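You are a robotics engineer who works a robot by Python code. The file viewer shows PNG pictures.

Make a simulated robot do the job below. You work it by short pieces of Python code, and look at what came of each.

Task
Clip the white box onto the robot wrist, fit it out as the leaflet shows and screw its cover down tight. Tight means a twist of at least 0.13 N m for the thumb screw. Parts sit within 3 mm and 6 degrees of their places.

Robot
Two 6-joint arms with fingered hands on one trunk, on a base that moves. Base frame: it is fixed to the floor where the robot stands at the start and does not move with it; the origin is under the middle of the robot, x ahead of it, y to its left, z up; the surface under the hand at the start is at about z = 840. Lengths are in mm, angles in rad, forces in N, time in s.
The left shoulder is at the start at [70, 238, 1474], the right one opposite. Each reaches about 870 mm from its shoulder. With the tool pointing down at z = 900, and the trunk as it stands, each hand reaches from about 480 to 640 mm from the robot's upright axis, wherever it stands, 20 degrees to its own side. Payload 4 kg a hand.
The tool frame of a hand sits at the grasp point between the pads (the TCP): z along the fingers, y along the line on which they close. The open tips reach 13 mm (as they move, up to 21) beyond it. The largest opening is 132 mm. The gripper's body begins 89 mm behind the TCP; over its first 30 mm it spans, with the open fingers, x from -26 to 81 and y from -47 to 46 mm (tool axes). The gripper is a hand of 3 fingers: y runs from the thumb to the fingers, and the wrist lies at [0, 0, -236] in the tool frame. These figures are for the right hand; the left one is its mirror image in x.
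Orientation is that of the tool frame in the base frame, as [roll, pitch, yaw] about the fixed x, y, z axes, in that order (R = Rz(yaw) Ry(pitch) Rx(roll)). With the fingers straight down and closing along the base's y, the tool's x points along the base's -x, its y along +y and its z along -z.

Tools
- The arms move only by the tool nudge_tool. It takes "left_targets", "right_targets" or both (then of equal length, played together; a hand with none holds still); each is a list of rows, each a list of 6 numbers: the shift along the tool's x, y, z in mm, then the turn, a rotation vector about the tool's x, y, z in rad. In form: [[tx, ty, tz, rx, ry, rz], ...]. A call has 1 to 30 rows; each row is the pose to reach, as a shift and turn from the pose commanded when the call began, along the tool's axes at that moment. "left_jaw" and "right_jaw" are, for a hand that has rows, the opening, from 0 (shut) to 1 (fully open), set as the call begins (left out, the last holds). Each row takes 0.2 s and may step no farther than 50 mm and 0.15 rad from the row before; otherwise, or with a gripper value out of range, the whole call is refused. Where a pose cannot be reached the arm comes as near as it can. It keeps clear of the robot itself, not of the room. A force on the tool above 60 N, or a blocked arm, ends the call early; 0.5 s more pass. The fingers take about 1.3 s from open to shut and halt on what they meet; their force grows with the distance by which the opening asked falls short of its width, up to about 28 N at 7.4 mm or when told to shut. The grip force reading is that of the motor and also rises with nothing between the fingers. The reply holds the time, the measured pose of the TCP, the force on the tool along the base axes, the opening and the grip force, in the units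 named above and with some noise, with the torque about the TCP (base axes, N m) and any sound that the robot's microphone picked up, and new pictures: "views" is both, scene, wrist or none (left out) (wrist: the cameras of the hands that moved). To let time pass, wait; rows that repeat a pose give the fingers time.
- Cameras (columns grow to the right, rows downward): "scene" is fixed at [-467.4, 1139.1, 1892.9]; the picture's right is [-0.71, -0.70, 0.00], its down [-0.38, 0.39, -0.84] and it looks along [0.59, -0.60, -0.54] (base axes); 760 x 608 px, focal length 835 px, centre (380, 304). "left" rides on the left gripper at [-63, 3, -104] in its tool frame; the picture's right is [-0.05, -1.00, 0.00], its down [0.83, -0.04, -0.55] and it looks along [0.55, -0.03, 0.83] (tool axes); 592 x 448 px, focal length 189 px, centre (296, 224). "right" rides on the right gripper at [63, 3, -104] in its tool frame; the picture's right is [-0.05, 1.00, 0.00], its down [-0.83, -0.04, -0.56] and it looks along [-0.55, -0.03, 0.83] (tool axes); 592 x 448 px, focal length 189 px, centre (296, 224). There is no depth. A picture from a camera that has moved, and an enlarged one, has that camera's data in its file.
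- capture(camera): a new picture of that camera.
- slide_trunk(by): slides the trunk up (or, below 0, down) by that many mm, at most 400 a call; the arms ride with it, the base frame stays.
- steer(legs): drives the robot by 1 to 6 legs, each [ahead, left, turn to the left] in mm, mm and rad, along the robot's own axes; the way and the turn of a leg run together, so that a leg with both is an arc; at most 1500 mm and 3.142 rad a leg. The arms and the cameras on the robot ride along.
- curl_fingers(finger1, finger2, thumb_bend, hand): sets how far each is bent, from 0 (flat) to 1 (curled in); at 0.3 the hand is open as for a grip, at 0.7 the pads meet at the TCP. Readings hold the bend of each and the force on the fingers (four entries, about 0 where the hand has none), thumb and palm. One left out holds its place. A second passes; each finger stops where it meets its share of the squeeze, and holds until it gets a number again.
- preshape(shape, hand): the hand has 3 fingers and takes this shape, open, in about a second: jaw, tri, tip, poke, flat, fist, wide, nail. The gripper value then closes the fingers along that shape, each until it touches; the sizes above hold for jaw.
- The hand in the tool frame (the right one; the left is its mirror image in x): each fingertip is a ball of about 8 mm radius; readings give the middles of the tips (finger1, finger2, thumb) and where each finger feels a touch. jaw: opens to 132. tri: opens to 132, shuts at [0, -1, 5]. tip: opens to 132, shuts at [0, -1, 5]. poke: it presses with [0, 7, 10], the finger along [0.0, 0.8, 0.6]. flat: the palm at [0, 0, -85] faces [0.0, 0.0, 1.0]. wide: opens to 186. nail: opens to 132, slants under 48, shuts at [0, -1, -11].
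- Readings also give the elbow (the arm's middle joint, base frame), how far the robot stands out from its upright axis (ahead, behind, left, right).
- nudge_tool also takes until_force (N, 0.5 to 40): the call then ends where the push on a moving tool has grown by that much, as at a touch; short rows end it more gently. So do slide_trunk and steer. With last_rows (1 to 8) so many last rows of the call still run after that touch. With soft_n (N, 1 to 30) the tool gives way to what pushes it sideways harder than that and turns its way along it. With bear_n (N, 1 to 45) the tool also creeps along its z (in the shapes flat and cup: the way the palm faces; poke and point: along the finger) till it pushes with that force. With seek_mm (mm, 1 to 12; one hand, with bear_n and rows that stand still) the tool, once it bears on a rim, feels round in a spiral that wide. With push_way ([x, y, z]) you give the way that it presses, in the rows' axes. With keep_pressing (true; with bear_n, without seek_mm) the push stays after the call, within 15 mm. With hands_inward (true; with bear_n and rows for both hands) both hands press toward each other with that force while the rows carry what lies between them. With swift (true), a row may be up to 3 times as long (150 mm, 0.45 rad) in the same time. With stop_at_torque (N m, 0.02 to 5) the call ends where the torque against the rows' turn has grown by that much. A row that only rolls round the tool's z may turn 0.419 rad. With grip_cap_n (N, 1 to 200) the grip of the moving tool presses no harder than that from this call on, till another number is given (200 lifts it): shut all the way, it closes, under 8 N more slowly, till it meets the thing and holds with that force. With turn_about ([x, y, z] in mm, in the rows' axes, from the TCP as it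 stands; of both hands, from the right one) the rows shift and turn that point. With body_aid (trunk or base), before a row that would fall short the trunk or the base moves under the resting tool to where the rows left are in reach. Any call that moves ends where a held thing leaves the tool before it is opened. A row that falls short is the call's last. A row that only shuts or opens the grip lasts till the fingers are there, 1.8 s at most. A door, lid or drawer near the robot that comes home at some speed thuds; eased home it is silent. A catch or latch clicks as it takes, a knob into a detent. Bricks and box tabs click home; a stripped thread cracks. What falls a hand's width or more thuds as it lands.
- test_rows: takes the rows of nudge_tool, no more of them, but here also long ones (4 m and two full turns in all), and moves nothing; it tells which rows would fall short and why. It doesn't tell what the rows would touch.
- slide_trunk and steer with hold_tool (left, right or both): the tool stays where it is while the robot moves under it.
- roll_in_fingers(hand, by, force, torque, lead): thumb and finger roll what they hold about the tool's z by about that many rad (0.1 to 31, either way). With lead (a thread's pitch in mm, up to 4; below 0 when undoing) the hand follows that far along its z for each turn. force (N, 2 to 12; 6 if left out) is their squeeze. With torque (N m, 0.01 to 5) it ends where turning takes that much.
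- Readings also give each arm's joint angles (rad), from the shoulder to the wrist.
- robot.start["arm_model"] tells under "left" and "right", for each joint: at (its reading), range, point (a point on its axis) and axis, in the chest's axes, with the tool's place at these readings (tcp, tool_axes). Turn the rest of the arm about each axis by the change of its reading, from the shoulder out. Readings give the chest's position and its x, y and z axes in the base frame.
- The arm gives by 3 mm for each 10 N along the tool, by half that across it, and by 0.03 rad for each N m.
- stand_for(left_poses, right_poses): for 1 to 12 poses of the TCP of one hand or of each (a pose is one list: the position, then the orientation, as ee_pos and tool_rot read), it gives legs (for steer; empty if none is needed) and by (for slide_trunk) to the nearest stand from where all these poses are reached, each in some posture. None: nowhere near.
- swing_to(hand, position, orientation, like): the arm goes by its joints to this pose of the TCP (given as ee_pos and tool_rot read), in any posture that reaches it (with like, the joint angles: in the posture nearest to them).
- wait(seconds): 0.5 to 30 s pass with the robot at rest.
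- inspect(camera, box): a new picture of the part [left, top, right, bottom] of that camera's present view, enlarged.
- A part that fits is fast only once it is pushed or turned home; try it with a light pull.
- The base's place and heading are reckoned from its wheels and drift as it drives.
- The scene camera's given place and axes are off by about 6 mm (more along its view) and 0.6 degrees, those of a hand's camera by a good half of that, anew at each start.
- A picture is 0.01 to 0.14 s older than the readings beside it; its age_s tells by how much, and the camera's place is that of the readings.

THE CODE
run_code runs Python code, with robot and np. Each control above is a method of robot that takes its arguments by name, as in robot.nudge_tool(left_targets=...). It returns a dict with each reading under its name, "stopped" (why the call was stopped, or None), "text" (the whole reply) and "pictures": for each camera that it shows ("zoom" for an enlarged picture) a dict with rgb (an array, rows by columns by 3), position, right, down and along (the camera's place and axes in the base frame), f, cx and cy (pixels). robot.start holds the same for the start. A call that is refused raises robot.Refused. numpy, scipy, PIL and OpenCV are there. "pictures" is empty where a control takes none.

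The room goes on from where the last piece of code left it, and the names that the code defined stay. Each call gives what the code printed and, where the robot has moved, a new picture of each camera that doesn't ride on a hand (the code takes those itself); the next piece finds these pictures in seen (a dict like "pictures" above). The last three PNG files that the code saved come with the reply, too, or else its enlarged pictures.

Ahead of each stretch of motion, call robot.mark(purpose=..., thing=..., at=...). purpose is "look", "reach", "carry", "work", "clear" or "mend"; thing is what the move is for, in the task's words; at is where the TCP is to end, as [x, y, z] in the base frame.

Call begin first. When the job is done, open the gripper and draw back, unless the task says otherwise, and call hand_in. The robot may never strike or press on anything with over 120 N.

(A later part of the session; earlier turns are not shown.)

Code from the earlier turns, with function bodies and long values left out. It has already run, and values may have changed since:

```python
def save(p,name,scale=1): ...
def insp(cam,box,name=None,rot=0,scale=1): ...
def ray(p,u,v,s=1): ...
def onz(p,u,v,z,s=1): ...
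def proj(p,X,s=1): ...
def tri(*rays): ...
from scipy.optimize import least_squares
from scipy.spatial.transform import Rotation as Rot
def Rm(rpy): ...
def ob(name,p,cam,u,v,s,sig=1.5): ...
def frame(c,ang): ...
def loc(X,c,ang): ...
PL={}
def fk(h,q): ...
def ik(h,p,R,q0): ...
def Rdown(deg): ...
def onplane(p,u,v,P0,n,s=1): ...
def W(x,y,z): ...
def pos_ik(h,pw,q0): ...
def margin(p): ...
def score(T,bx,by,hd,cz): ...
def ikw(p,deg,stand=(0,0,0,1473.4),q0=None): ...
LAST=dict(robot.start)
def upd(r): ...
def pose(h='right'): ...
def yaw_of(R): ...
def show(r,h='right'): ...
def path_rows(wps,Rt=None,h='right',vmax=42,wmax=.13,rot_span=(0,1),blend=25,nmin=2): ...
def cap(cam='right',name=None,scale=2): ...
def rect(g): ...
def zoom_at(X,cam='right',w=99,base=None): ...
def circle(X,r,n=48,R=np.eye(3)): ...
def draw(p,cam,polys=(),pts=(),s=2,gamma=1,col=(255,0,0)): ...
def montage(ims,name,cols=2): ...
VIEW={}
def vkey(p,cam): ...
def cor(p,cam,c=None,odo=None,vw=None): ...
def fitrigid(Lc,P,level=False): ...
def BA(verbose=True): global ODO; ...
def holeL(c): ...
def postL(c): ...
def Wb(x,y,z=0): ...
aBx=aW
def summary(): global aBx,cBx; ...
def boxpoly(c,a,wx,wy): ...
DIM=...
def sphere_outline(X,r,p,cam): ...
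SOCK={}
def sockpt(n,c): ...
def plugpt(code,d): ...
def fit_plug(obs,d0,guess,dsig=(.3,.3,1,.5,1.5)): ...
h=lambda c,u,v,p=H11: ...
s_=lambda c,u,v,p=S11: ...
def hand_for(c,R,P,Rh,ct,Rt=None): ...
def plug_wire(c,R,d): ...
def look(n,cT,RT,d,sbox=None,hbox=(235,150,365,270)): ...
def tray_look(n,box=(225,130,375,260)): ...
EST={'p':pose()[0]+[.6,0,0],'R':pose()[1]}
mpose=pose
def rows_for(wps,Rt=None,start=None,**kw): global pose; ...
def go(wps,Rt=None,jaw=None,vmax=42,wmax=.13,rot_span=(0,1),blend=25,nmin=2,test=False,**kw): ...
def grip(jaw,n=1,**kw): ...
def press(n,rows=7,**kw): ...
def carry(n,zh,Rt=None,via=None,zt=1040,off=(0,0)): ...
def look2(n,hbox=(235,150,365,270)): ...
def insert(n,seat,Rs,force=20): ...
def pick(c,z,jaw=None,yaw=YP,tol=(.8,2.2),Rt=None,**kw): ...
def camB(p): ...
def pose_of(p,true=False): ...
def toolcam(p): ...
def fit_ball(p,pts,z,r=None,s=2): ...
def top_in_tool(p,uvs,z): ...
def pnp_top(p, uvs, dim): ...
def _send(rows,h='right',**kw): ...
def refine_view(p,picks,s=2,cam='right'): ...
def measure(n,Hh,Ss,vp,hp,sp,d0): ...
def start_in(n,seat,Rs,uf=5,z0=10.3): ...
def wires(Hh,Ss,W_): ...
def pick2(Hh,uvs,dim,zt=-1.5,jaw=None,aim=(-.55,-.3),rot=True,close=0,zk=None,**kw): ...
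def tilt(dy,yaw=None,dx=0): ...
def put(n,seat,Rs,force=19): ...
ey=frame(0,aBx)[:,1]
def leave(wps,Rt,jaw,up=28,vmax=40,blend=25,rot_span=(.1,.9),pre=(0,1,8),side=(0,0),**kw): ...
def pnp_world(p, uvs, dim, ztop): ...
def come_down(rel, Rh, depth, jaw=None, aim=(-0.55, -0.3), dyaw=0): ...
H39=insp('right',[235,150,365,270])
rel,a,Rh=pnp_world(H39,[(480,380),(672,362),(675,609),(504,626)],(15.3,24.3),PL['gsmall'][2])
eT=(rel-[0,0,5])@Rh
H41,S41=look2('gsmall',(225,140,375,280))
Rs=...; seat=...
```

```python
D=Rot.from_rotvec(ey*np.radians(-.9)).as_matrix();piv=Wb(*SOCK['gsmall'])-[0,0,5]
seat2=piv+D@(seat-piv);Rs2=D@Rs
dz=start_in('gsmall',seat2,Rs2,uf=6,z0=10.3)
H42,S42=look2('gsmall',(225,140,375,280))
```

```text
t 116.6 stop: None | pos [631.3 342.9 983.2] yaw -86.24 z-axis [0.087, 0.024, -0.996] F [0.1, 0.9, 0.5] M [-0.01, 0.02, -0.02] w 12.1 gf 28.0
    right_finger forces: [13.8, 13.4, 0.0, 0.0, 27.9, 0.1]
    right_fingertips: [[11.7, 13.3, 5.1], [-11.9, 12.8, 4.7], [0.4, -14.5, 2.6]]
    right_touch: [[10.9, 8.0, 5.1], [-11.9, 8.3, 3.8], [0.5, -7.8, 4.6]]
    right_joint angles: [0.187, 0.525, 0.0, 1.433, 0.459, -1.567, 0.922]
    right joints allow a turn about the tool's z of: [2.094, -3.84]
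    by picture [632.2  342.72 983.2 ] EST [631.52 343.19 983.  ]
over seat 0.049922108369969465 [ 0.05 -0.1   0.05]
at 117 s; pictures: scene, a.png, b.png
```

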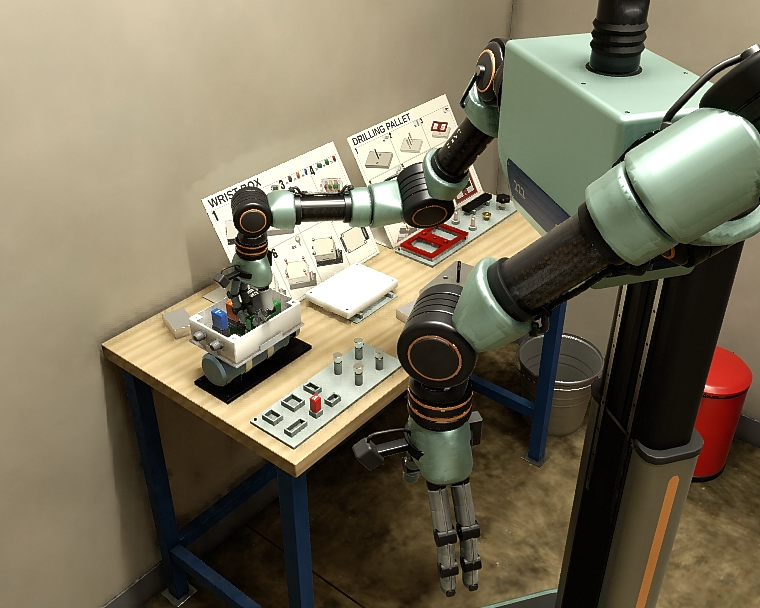

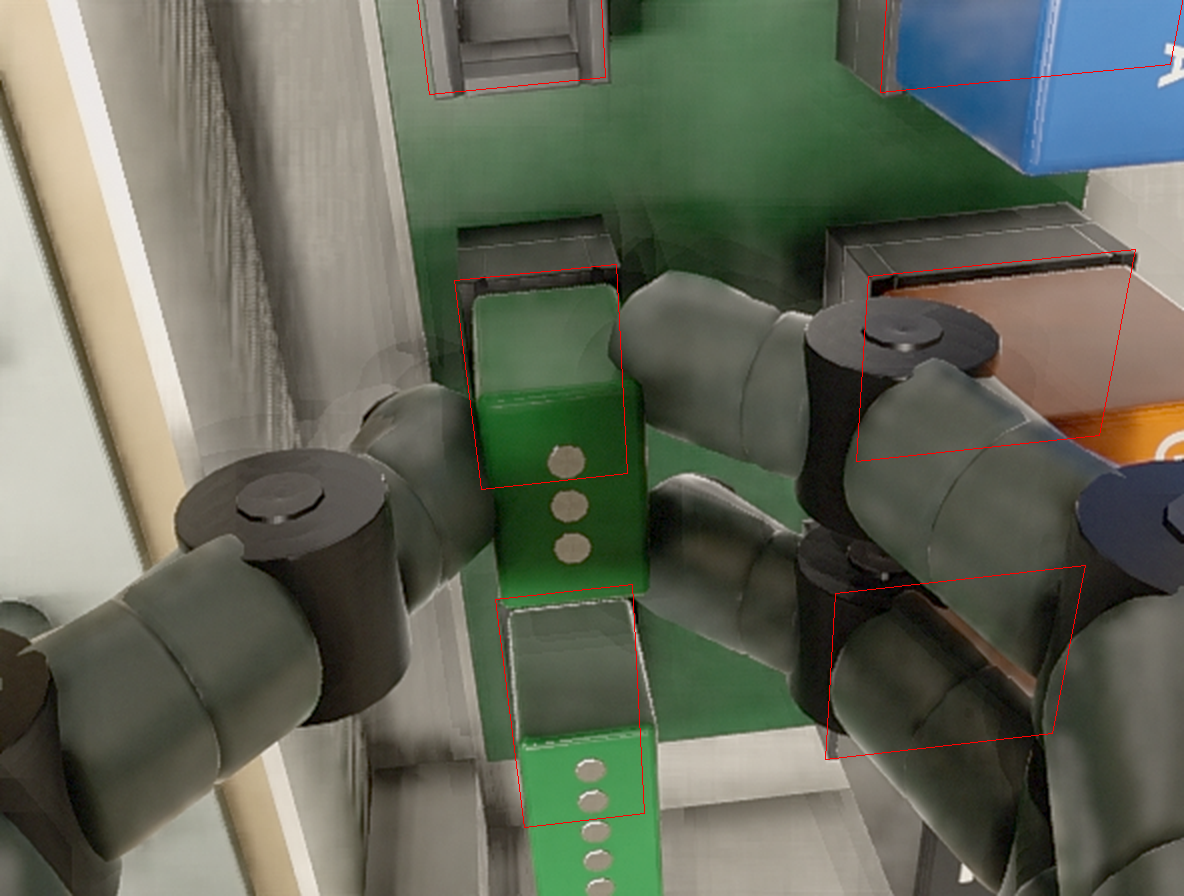

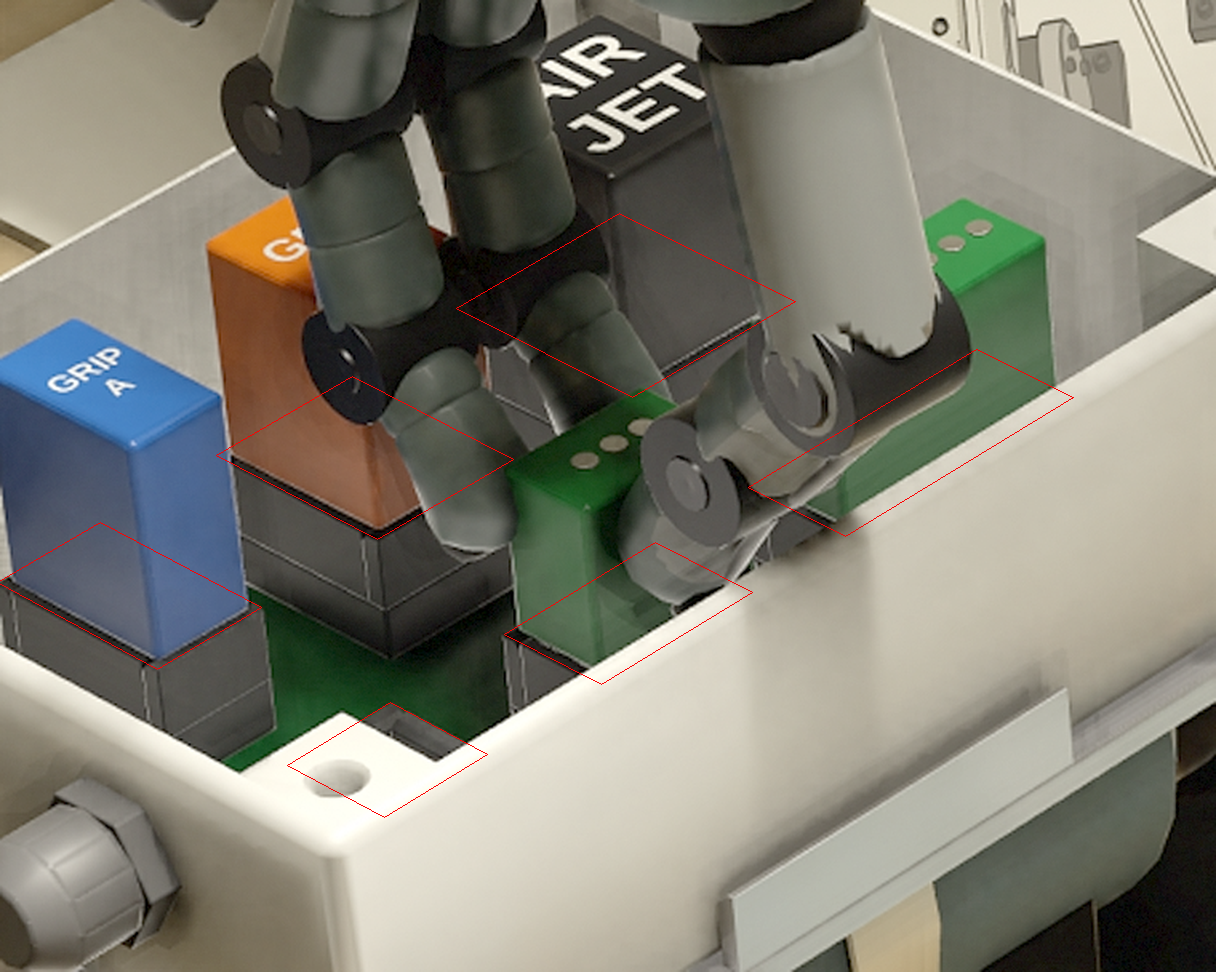

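```python
robot.mark(purpose='work',thing='short green plug',at=[float(x) for x in seat2])
r=press(18,6)
H42,S42=look2('gsmall',(225,140,375,280))
```

```text
t 118.0 stop: None | pos [632.1 344.  982.6] yaw -86.22 z-axis [0.091, 0.03, -0.995] F [-1.6, -2.7, 17.8] M [-0.04, 0.06, 0.02] w 12.0 gf 27.8
    right_mean force: [-1.41, -1.37, 14.1]
    right_finger forces: [14.8, 13.9, 0.0, 0.1, 30.8, 0.0]
    right_fingertips: [[11.7, 13.3, 5.1], [-11.9, 12.8, 4.7], [0.4, -14.5, 2.6]]
    right_touch: [[11.6, 7.6, 4.5], [-12.7, 7.0, 4.1], [0.0, -8.3, 3.8]]
    right_joint angles: [0.195, 0.518, 0.0, 1.415, 0.449, -1.559, 0.913]
    right joints allow a turn about the tool's z of: [2.094, -3.84]
    heard: snap
    by picture [632.44 343.12 982.28] EST [632.51 343.97 973.18]
at 118 s; pictures: scene, a.png, b.png
```

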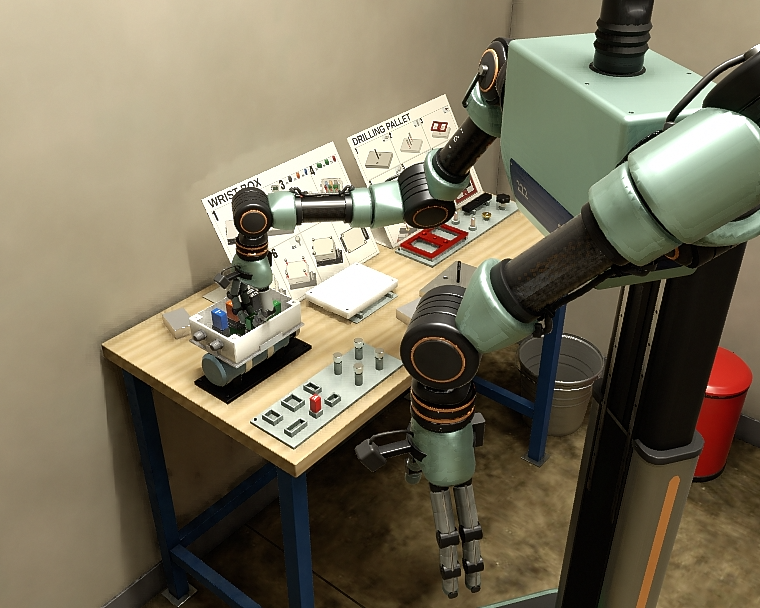

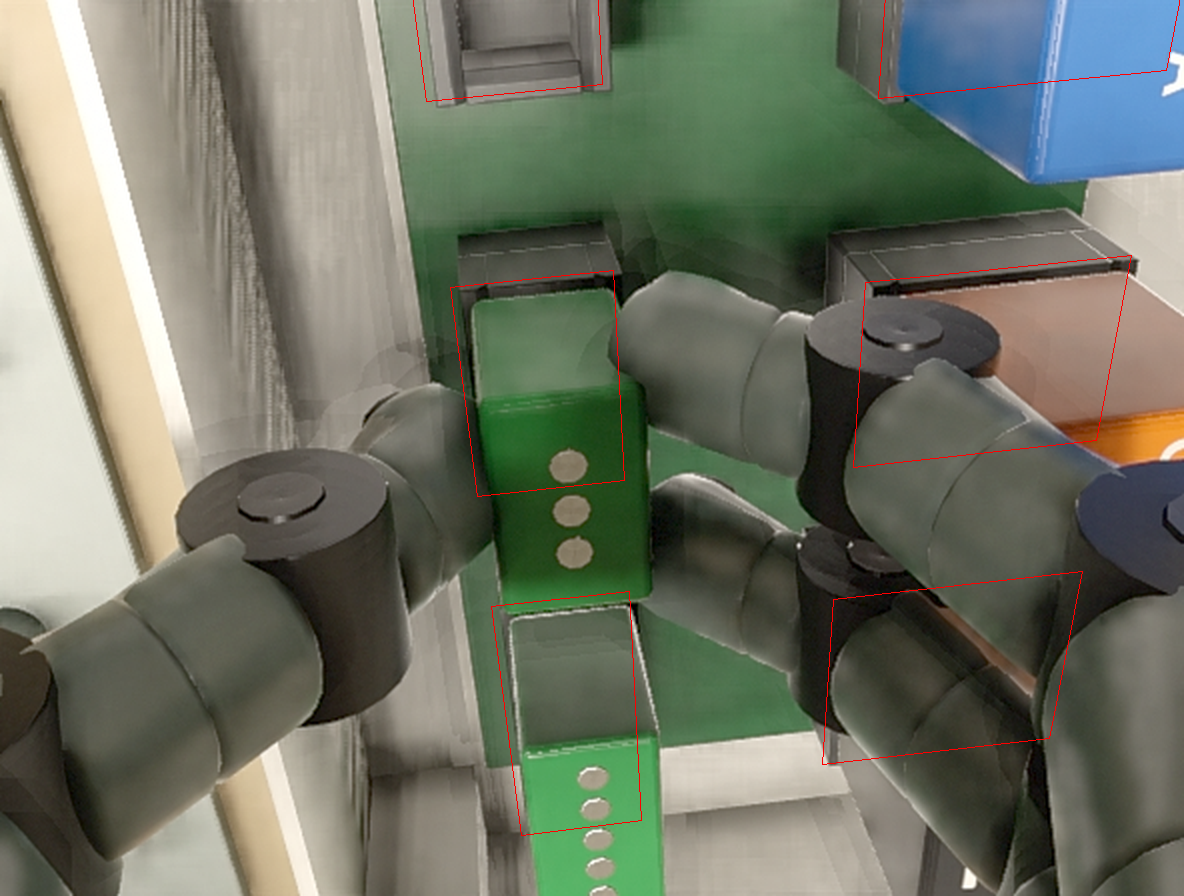

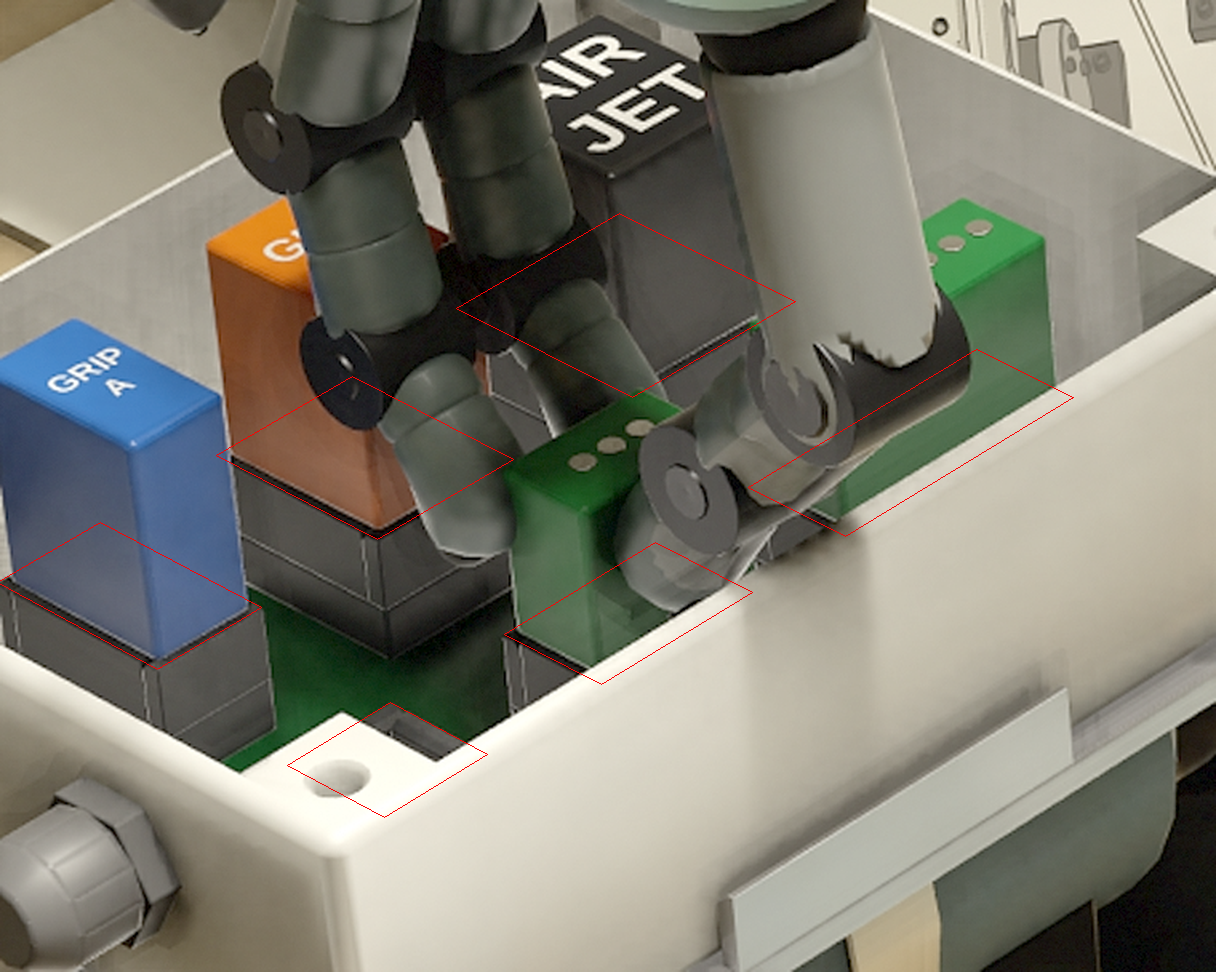

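```python
robot.mark(purpose='clear',thing='short green plug',at=[630,343,1010])
p=(mpose()[0]+pose_of(H42)[0])/2
r=_send([np.r_[(p+[-.7,-.3,z]-EST['p'])@EST['R'],0,0,0] for z in (-3,.5)])
PHI=23.8;Rr=Rdown(4.7-PHI);o=PL['red'];g=np.r_[o[:2],0]-Rr@[6.2,.45,0]
robot.mark(purpose='reach',thing='red fuse',at=[float(g[0]),float(g[1]),886])
r=leave([[600,344,1020],[535,345,1012],np.r_[g[:2],955],np.r_[g[:2],908]],Rr,18/132,up=26,pre=(.8,3,9),side=(-1.5,0),vmax=36,rot_span=(.12,.95))
print(LAST['right_bend'])
H43=tray_look('red')
S43=insp('scene',[185,275,325,385],'b.png',0,1.6)
```

```text
t 118.7 stop: None | pos [631.2 343.3 983.3] yaw -86.24 z-axis [0.086, 0.024, -0.996] F [-1.8, -0.6, 2.8] M [-0.04, 0.02, 0.03] w 12.1 gf 28.1
    right_finger forces: [13.9, 13.1, 0.0, 0.1, 28.5, 0.0]
    right_fingertips: [[11.7, 13.3, 5.1], [-11.9, 12.8, 4.7], [0.4, -14.5, 2.6]]
    right_touch: [[10.4, 8.1, 5.9], [-11.9, 7.9, 4.4], [0.4, -7.7, 4.2]]
    right_joint angles: [0.188, 0.524, 0.0, 1.431, 0.457, -1.571, 0.92]
    right joints allow a turn about the tool's z of: [2.094, -3.84]
    by picture [631.99 343.64 983.85] EST [631.58 343.3  983.07]
t 122.4 stop: None | pos [456.3 343.3 910.2] yaw -19.40 z-axis [-0.002, -0.002, -1.0] F [0.2, 0.7, -0.2] M [-0.01, 0.02, -0.01] w 18.0 gf 0.0
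    right_finger forces: [0.1, 0.0, 0.0, 0.0, 0.0, 0.0]
    right_fingertips: [[12.5, 16.1, 6.2], [-11.2, 17.0, 4.8], [-0.2, -18.0, 4.0]]
    right_joint angles: [-0.061, 0.178, 0.0, 1.635, 0.178, -1.576, -0.164]
    right joints allow a turn about the tool's z of: [3.142, -2.793]
    by picture [456.37 342.98 909.19] EST [456.37 343.68 909.02]
[0.65, 0.65, 0.64]
at 122 s; pictures: scene, a.png, b.png
```

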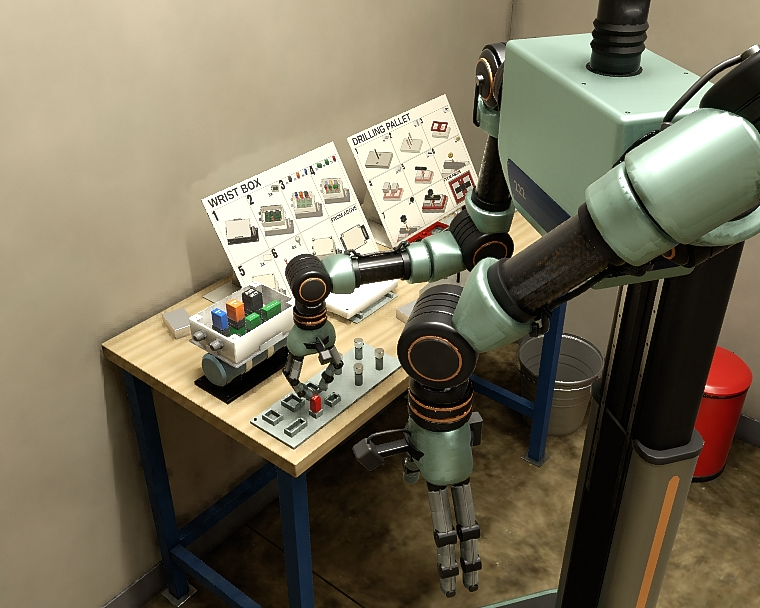

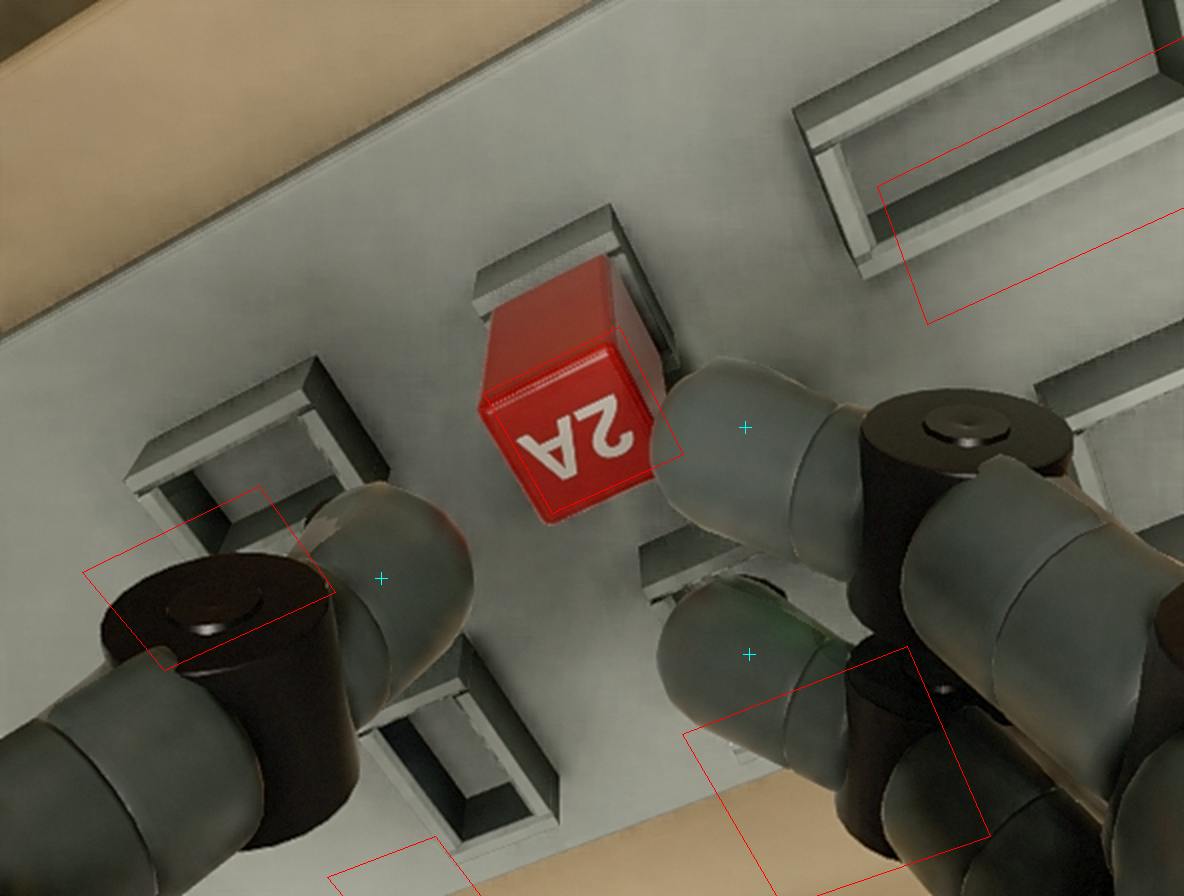

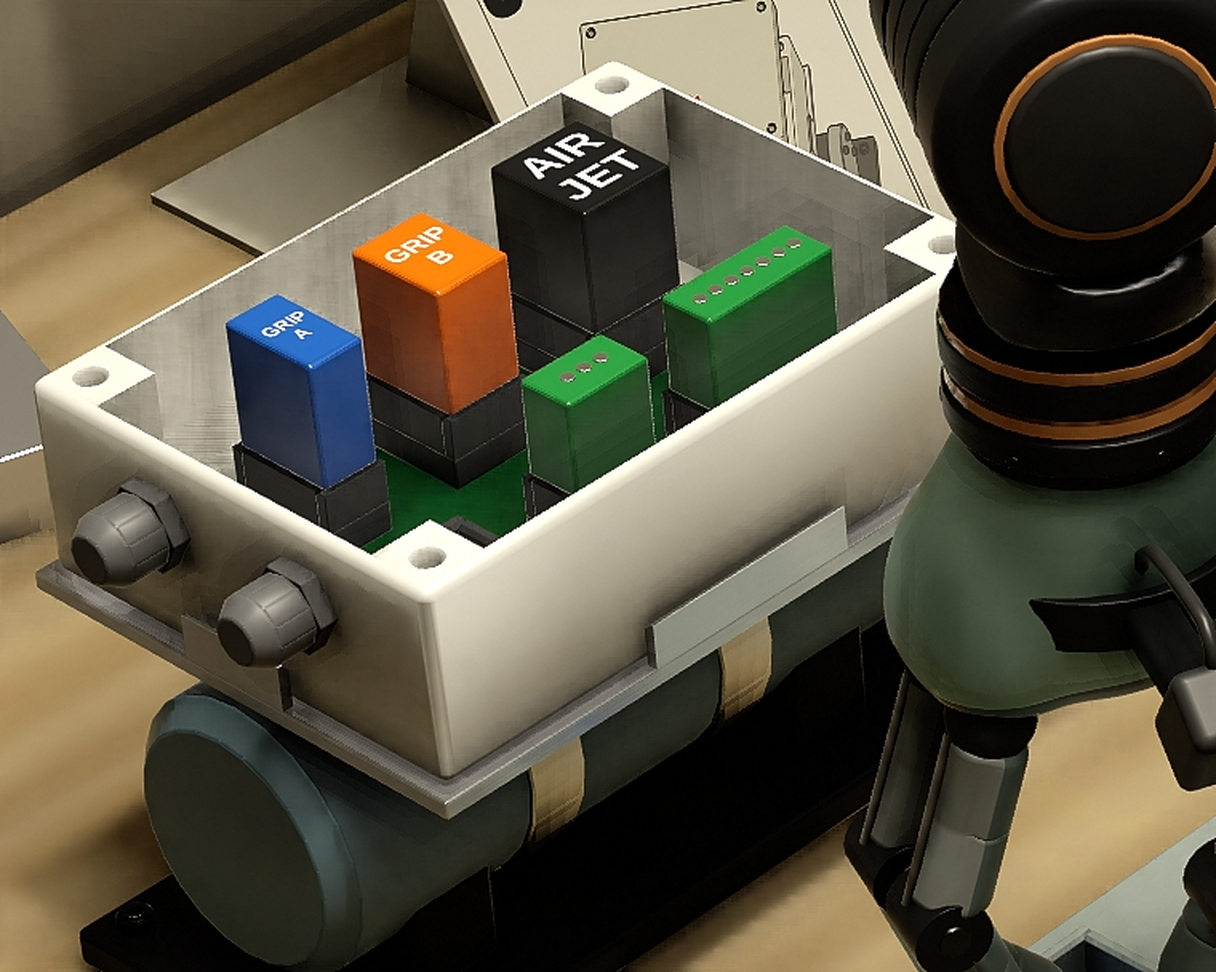

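```python
def pnp_world(p,uvs,dim,ztop):
    q=cor(p,'right',vw=np.zeros(6));P,Rh=pose_of(p);zk=ztop-.4-(P[2]+mpose()[0][2])/2
    L=np.array([[-1,1,0],[1,1,0],[1,-1,0],[-1,-1,0]])*[dim[0]/2,dim[1]/2,0]
    ii=[i for i,u in enumerate(uvs) if u is not None];L=L[ii];uvs=np.array([uvs[i] for i in ii])
    r=least_squares(lambda x:np.r_[(proj(q,P+x[:3]+L@frame(0,x[3]).T,2)-uvs).ravel()/1.5,(x[2]-zk)/.8],[0,0,zk,4.7])
    print('rel',r.x,'prior z',zk,'res',np.abs(r.fun[:-1]).max()*1.5);return r.x[:3],r.x[3],Rh
rel,a,Rh=pnp_world(H43,[(612,335),None,(546,528),(475,405)],(15.3,15.3),PL['red'][2])
print((rel)@Rh)
r=come_down(rel,Rh,6.3,jaw=24,aim=(5.65,.15),dyaw=(a-PHI)-yaw_of(Rh))
H44=insp('right',[235,150,365,270]);draw(H44,'right',[],gamma=.6).save('a.png')
```

```text
rel [ -5.21   2.94 -19.97   5.33] prior z -21.615270337904008 res 3.8968241592504
[ 5.88  1.13 19.97]
t 123.8 stop: None | pos [455.4 345.1 885.8] yaw -18.43 z-axis [-0.001, -0.006, -1.0] F [0.8, -0.1, 0.1] M [0.0, 0.01, 0.01] w 23.4 gf 0.1
    right_finger forces: [0.1, 0.0, 0.1, 0.0, 0.0, 0.1]
    right_fingertips: [[12.3, 19.7, 6.4], [-11.8, 20.6, 5.1], [-0.1, -21.2, 3.6]]
    right_joint angles: [-0.047, 0.162, 0.0, 1.55, 0.161, -1.508, -0.195]
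    right joints allow a turn about the tool's z of: [3.142, -2.793]
    by picture [456.66 344.85 887.07] EST [456.37 344.74 886.92]
at 124 s; pictures: scene, a.png
```

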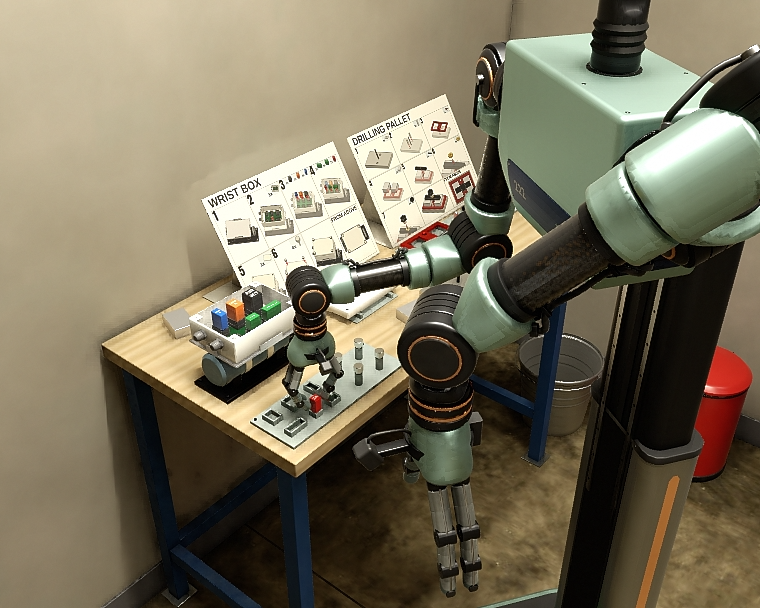

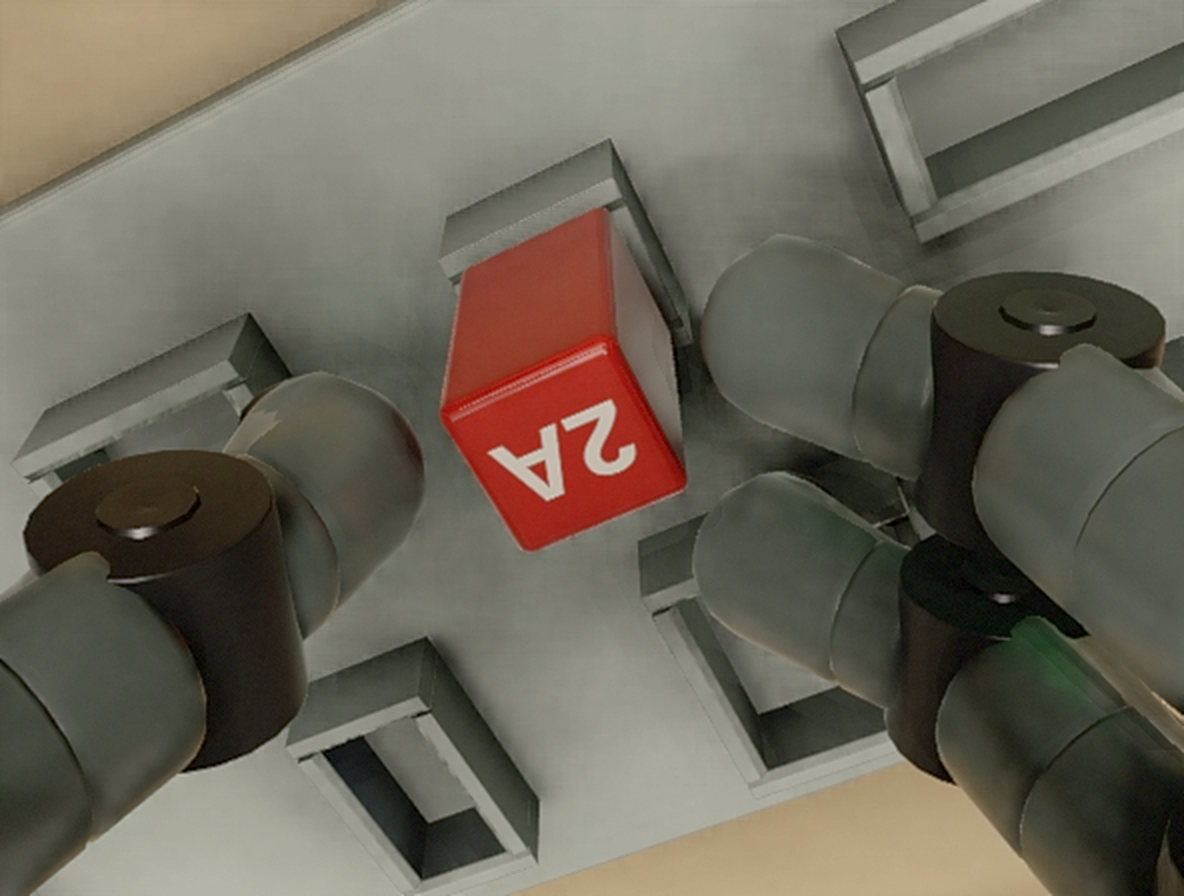

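```python
rel,a,Rh=pnp_world(H44,[(612,329),(691,485),(524,555),(437,411)],(15.3,15.3),PL['red'][2])
eT=rel@Rh;print(eT,a-yaw_of(Rh))
if abs(eT[0]-5.65)<1.6 and abs(eT[1]-.15)<2:
    r=upd(robot.curl_fingers(finger1=.75,thumb_bend=.75,hand='right'));show(r);print(r['right_bend'])
    H45=insp('right',[235,150,365,270]);draw(H45,'right',[],gamma=.6).save('a.png')
```

```text
rel [-5.36  1.92  3.3   4.98] prior z 1.6453409157353462 res 2.8304520071220622
[ 5.69  0.1  -3.32] 23.435464094946518
t 124.9 stop: None | pos [454.4 344.7 889.7] yaw -18.43 z-axis [-0.003, -0.005, -1.0] F [-1.6, -2.4, 3.0] M [-0.03, 0.03, -0.03] w 11.9 gf 17.5
    right_mean force: [-0.49, -0.95, 1.36]
    right_finger forces: [16.0, 0.0, 0.0, 0.0, 18.3, 0.0]
    right_fingertips: [[11.9, 18.2, 6.1], [-11.8, 20.6, 5.1], [0.3, -6.1, 2.6]]
    right_touch: [[9.2, 13.3, 5.4], -, [2.7, -0.4, 3.6]]
    right_joint angles: [-0.047, 0.162, 0.0, 1.553, 0.161, -1.511, -0.194]
[0.64, 0.63, 0.72]
at 125 s; pictures: scene, a.png
```

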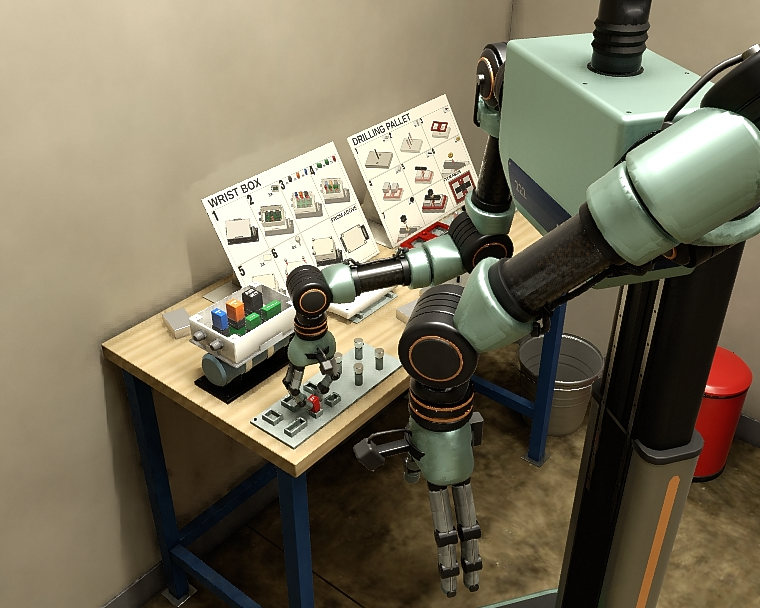

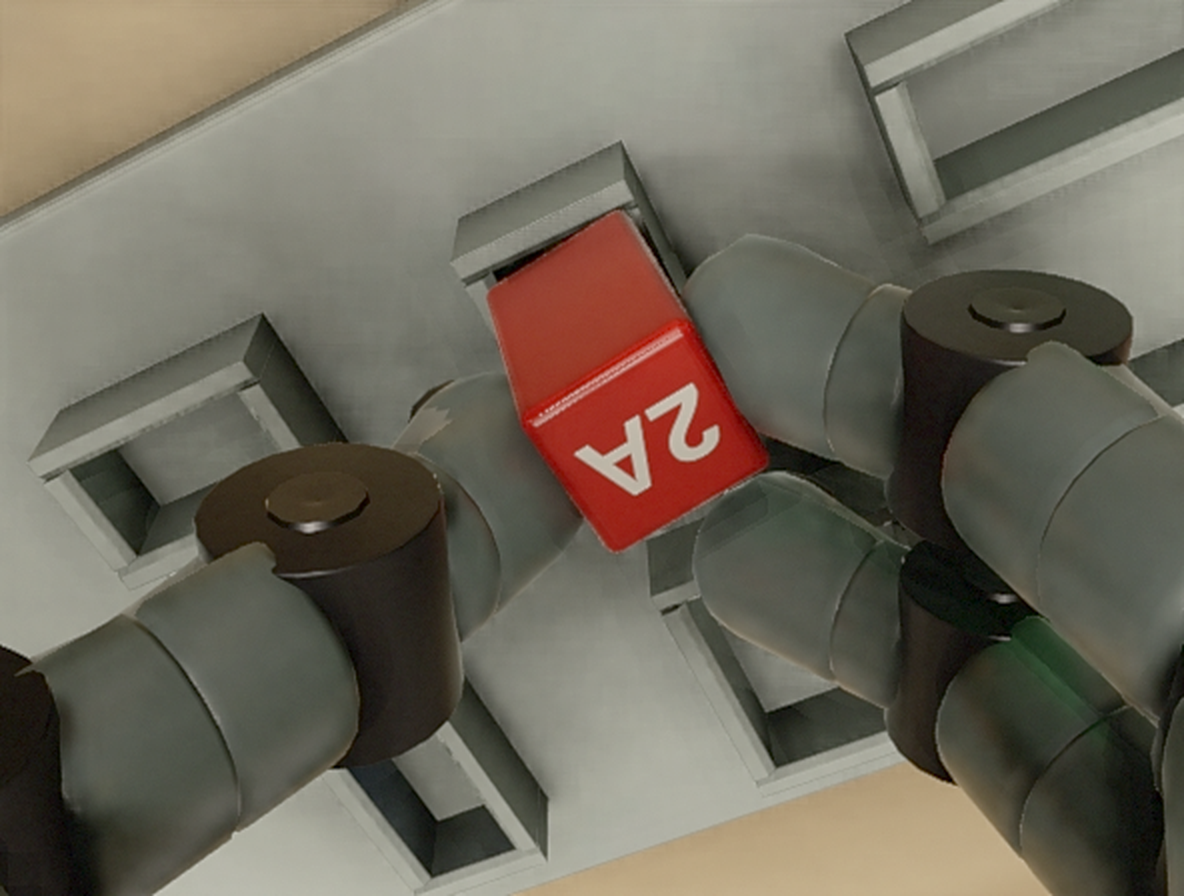

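```python
S45=zoom_at(PL['red']-[0,0,15],'scene',w=70,base=robot.start['pictures']['scene']);draw(S45,'scene',[boxpoly(PL['red'],4.7,*DIM['red'])],s=1.6,gamma=.7).save('b.png')
```

```text
at 125 s; pictures: b.png
```

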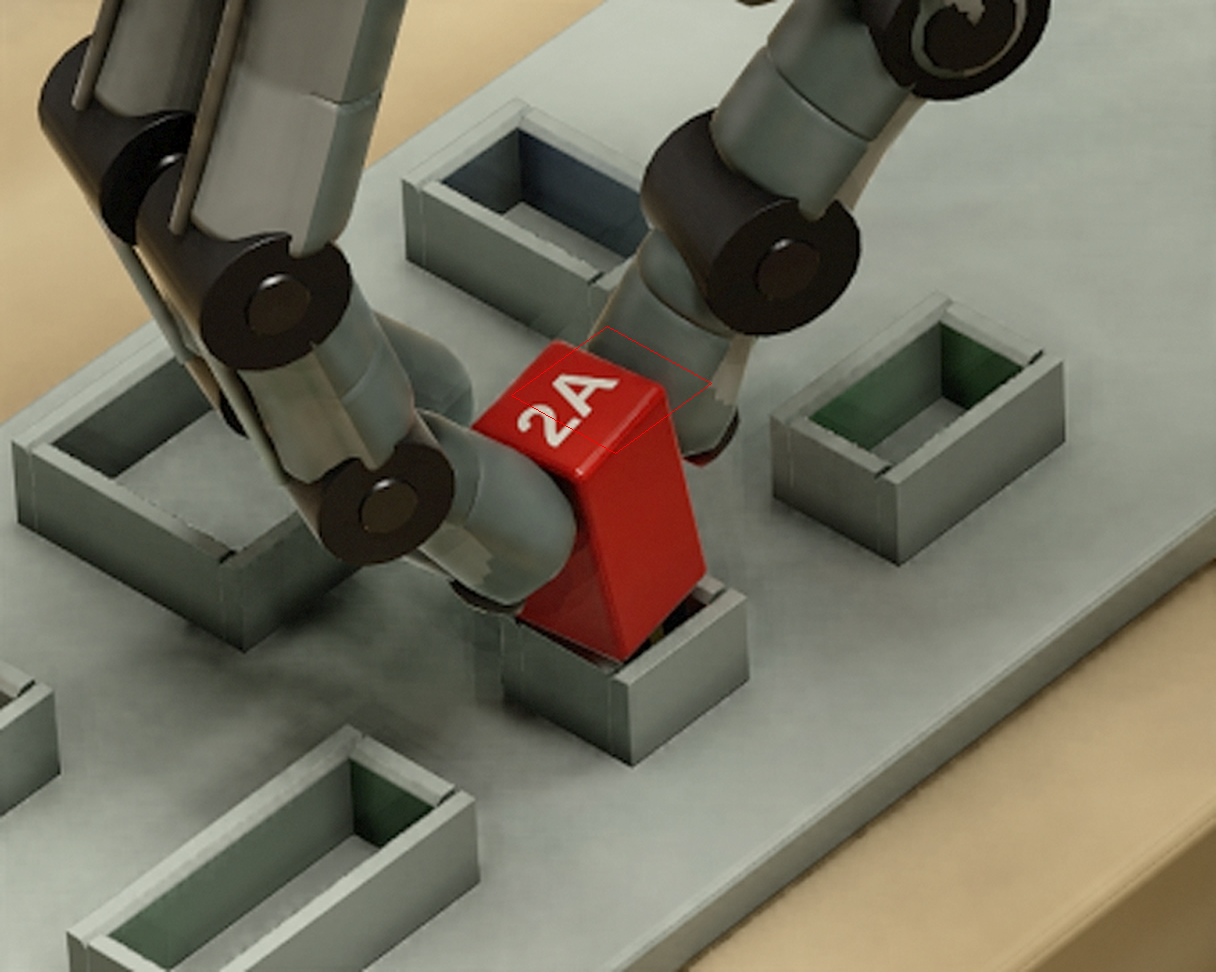

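```python
def fit_plug2(Hh,Ss,hp,sp,d0,guess):
    qs=cor(Ss,'scene')
    def f(x):
        R=frame(0,aBx)@Rot.from_rotvec(x[3:6]).as_matrix();qh=cor(Hh,'right',vw=np.r_[x[6:9],0,0,0]);d=np.array(d0)+[0,0,x[9],0,0]
        return np.r_[np.concatenate([(proj(qh,x[:3]+R@plugpt(k,d),2)-[u,v])/3 for k,u,v in hp]+[(proj(qs,x[:3]+R@plugpt(k,d),1.6)-[u,v])/3 for k,u,v in sp]),x[6:9]/1.2,x[9]/.7]
    r=least_squares(f,np.r_[guess,np.zeros(7)],x_scale=[1,1,1,.02,.02,.02,1,1,1,1]);x=r.x
    VIEW[vkey(Hh,'right')]=np.r_[x[6:9],0,0,0]
    print('tilt',np.degrees(x[3:6]),'view',x[6:9],'h',d0[2]+x[9],'maxres',np.abs(r.fun[:-4]).max()*3)
    return x[:3],frame(0,aBx)@Rot.from_rotvec(x[3:6]).as_matrix(),np.array(d0)+[0,0,x[9],0,0]
c,R,d=fit_plug2(H45,S45,[('t_nl',686,314),('t_fl',771,466),('t_fr',614,557),('t_nr',520,421),('b_nl',623,207),('b_nr',484,290)],
 [('t_nl',579,476),('t_nr',667,391),('t_fr',555,338),('t_fl',469,424),('b_nl',624,662),('b_nr',707,574)],(15.4,15.4,29,2.45,9),PL['red']-[0,0,29])
P,Rh=pose_of(H45,True);print(P,EST['p'],'shoulder',c-(PL['red']-[0,0,29]),'foot',c-9*R[:,2]-(PL['red']-[0,0,38]))
print('plug z in tool',Rh.T@R[:,2],'top in tool',(c+R[:,2]*d[2]-P)@Rh)
up_,Ru=hand_for(c,R,P,Rh,PL['red']-[0,0,29]);print(up_,yaw_of(Ru),Ru[:,2])
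```

```text
tilt [-9.    0.97  3.97] view [ 0.42 -1.26  0.51] h 29.240779926922713 maxres 4.375307621382092
[454.64 344.21 886.57] [456.37 344.74 886.92] shoulder [1.15 0.79 0.37] foot [ 1.17 -0.63  0.48]
plug z in tool [ 0.05  0.14 -0.99] top in tool [ 5.25  6.78 -2.23]
[452.99 339.09 885.31] -22.62493356442551 [ 0.01  0.15 -0.99]
at 125 s; pictures: none, as the robot has not moved
```

```python
EST['p'],EST['R']=P-np.array([.15*-1.6,.15*-2.4,.5*3]),Rh
up_=up_+[.7,-.2,0]
seatR,Rs=hand_for(c,R,P,Rh,Wb(*SOCK['red']));tg=seatR+[0,0,14]
robot.mark(purpose='carry',thing='red fuse',at=[float(x) for x in seatR])
r=go([up_+[0,0,2.5],up_+[0,0,14]],Ru,vmax=5,wmax=.08,rot_span=(0,.4),blend=2)
p=EST['p'].copy();mid=p[:2]+(tg[:2]-p[:2])*(555-p[0])/(tg[0]-p[0])
wps=[p+[0,0,20],np.r_[p[:2]+(mid-p[:2])*.2,995],np.r_[mid,1033],np.r_[tg[:2],1033],tg]
go(wps,Rs,test=True)
H46=insp('right',[235,150,365,270]);draw(H46,'right',[],gamma=.6).save('a.png')
```

```text
t 126.5 stop: None | pos [455.5 339.2 901.9] yaw -22.92 z-axis [0.006, 0.159, -0.987] F [0.0, -0.9, 0.2] M [0.02, -0.01, 0.01] w 11.9 gf 17.2
    right_finger forces: [16.9, 0.0, 0.1, 0.1, 16.8, 0.1]
    right_fingertips: [[11.9, 18.2, 6.1], [-11.8, 20.6, 5.1], [0.3, -6.1, 2.6]]
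    right_touch: [[8.6, 13.7, 4.5], -, [2.5, -0.7, 4.2]]
    right_joint angles: [-0.178, 0.251, 0.0, 1.698, 0.316, -1.374, -0.094]
    right joints allow a turn about the tool's z of: [2.967, -2.793]
    by picture [455.72 337.71 900.61] EST [454.07 338.8  899.7 ]
10 every row is in reach
at 127 s; pictures: scene, a.png
```

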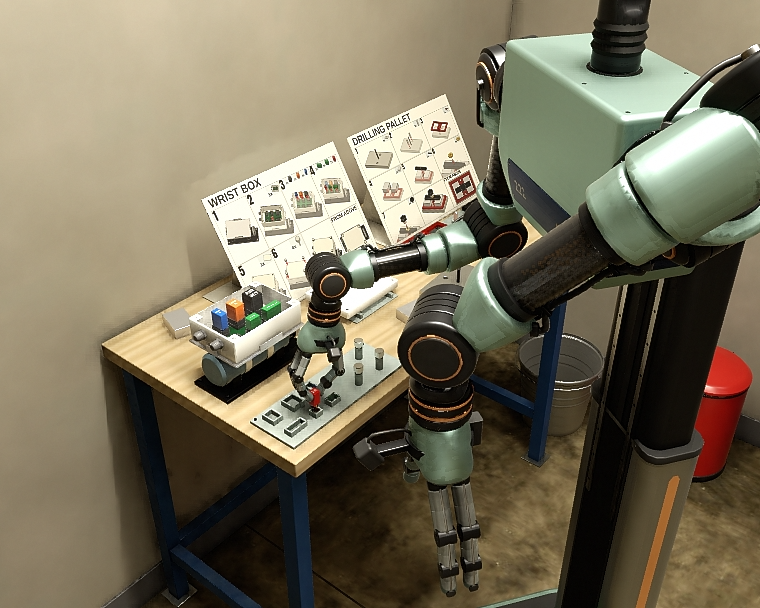

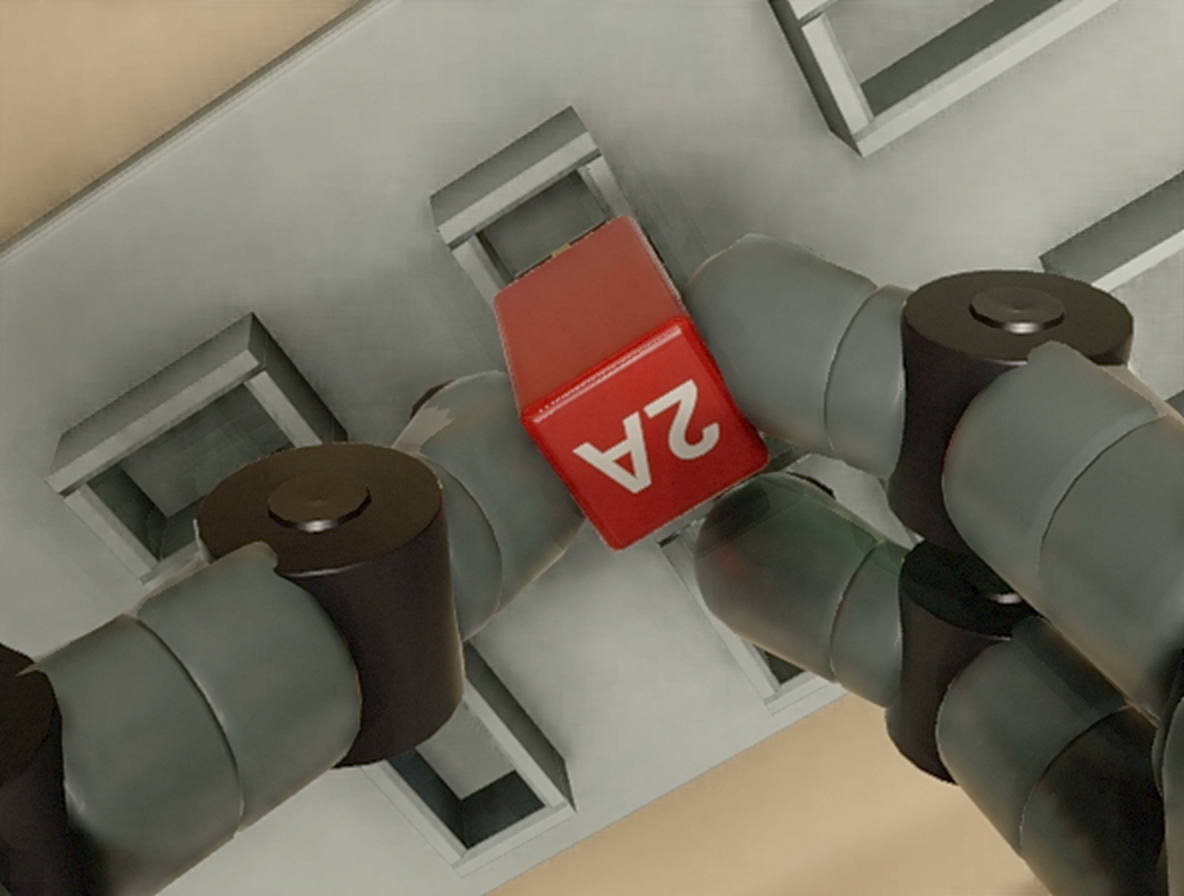

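```python
r=go(wps,Rs,vmax=30,blend=22)
H47,S47=look2('red',(225,140,375,280))
```

```text
t 130.1 stop: None | pos [ 629.9  374.9 1000.9] yaw -22.92 z-axis [0.006, 0.159, -0.987] F [-0.6, 0.6, 1.0] M [0.02, -0.02, 0.01] w 11.9 gf 16.7
    right_finger forces: [16.9, 0.0, 0.0, 0.1, 16.9, 0.0]
    right_fingertips: [[11.9, 18.2, 6.1], [-11.8, 20.6, 5.1], [0.3, -6.1, 2.6]]
    right_touch: [[9.3, 13.8, 5.3], -, [2.4, -1.1, 4.2]]
    right_joint angles: [0.23, 0.553, 0.0, 1.407, 0.625, -1.524, -0.202]
    right joints allow a turn about the tool's z of: [3.142, -2.793]
    by picture [ 631.65  376.45 1000.81] EST [630.51 375.75 999.96]
at 130 s; pictures: scene, a.png, b.png
```

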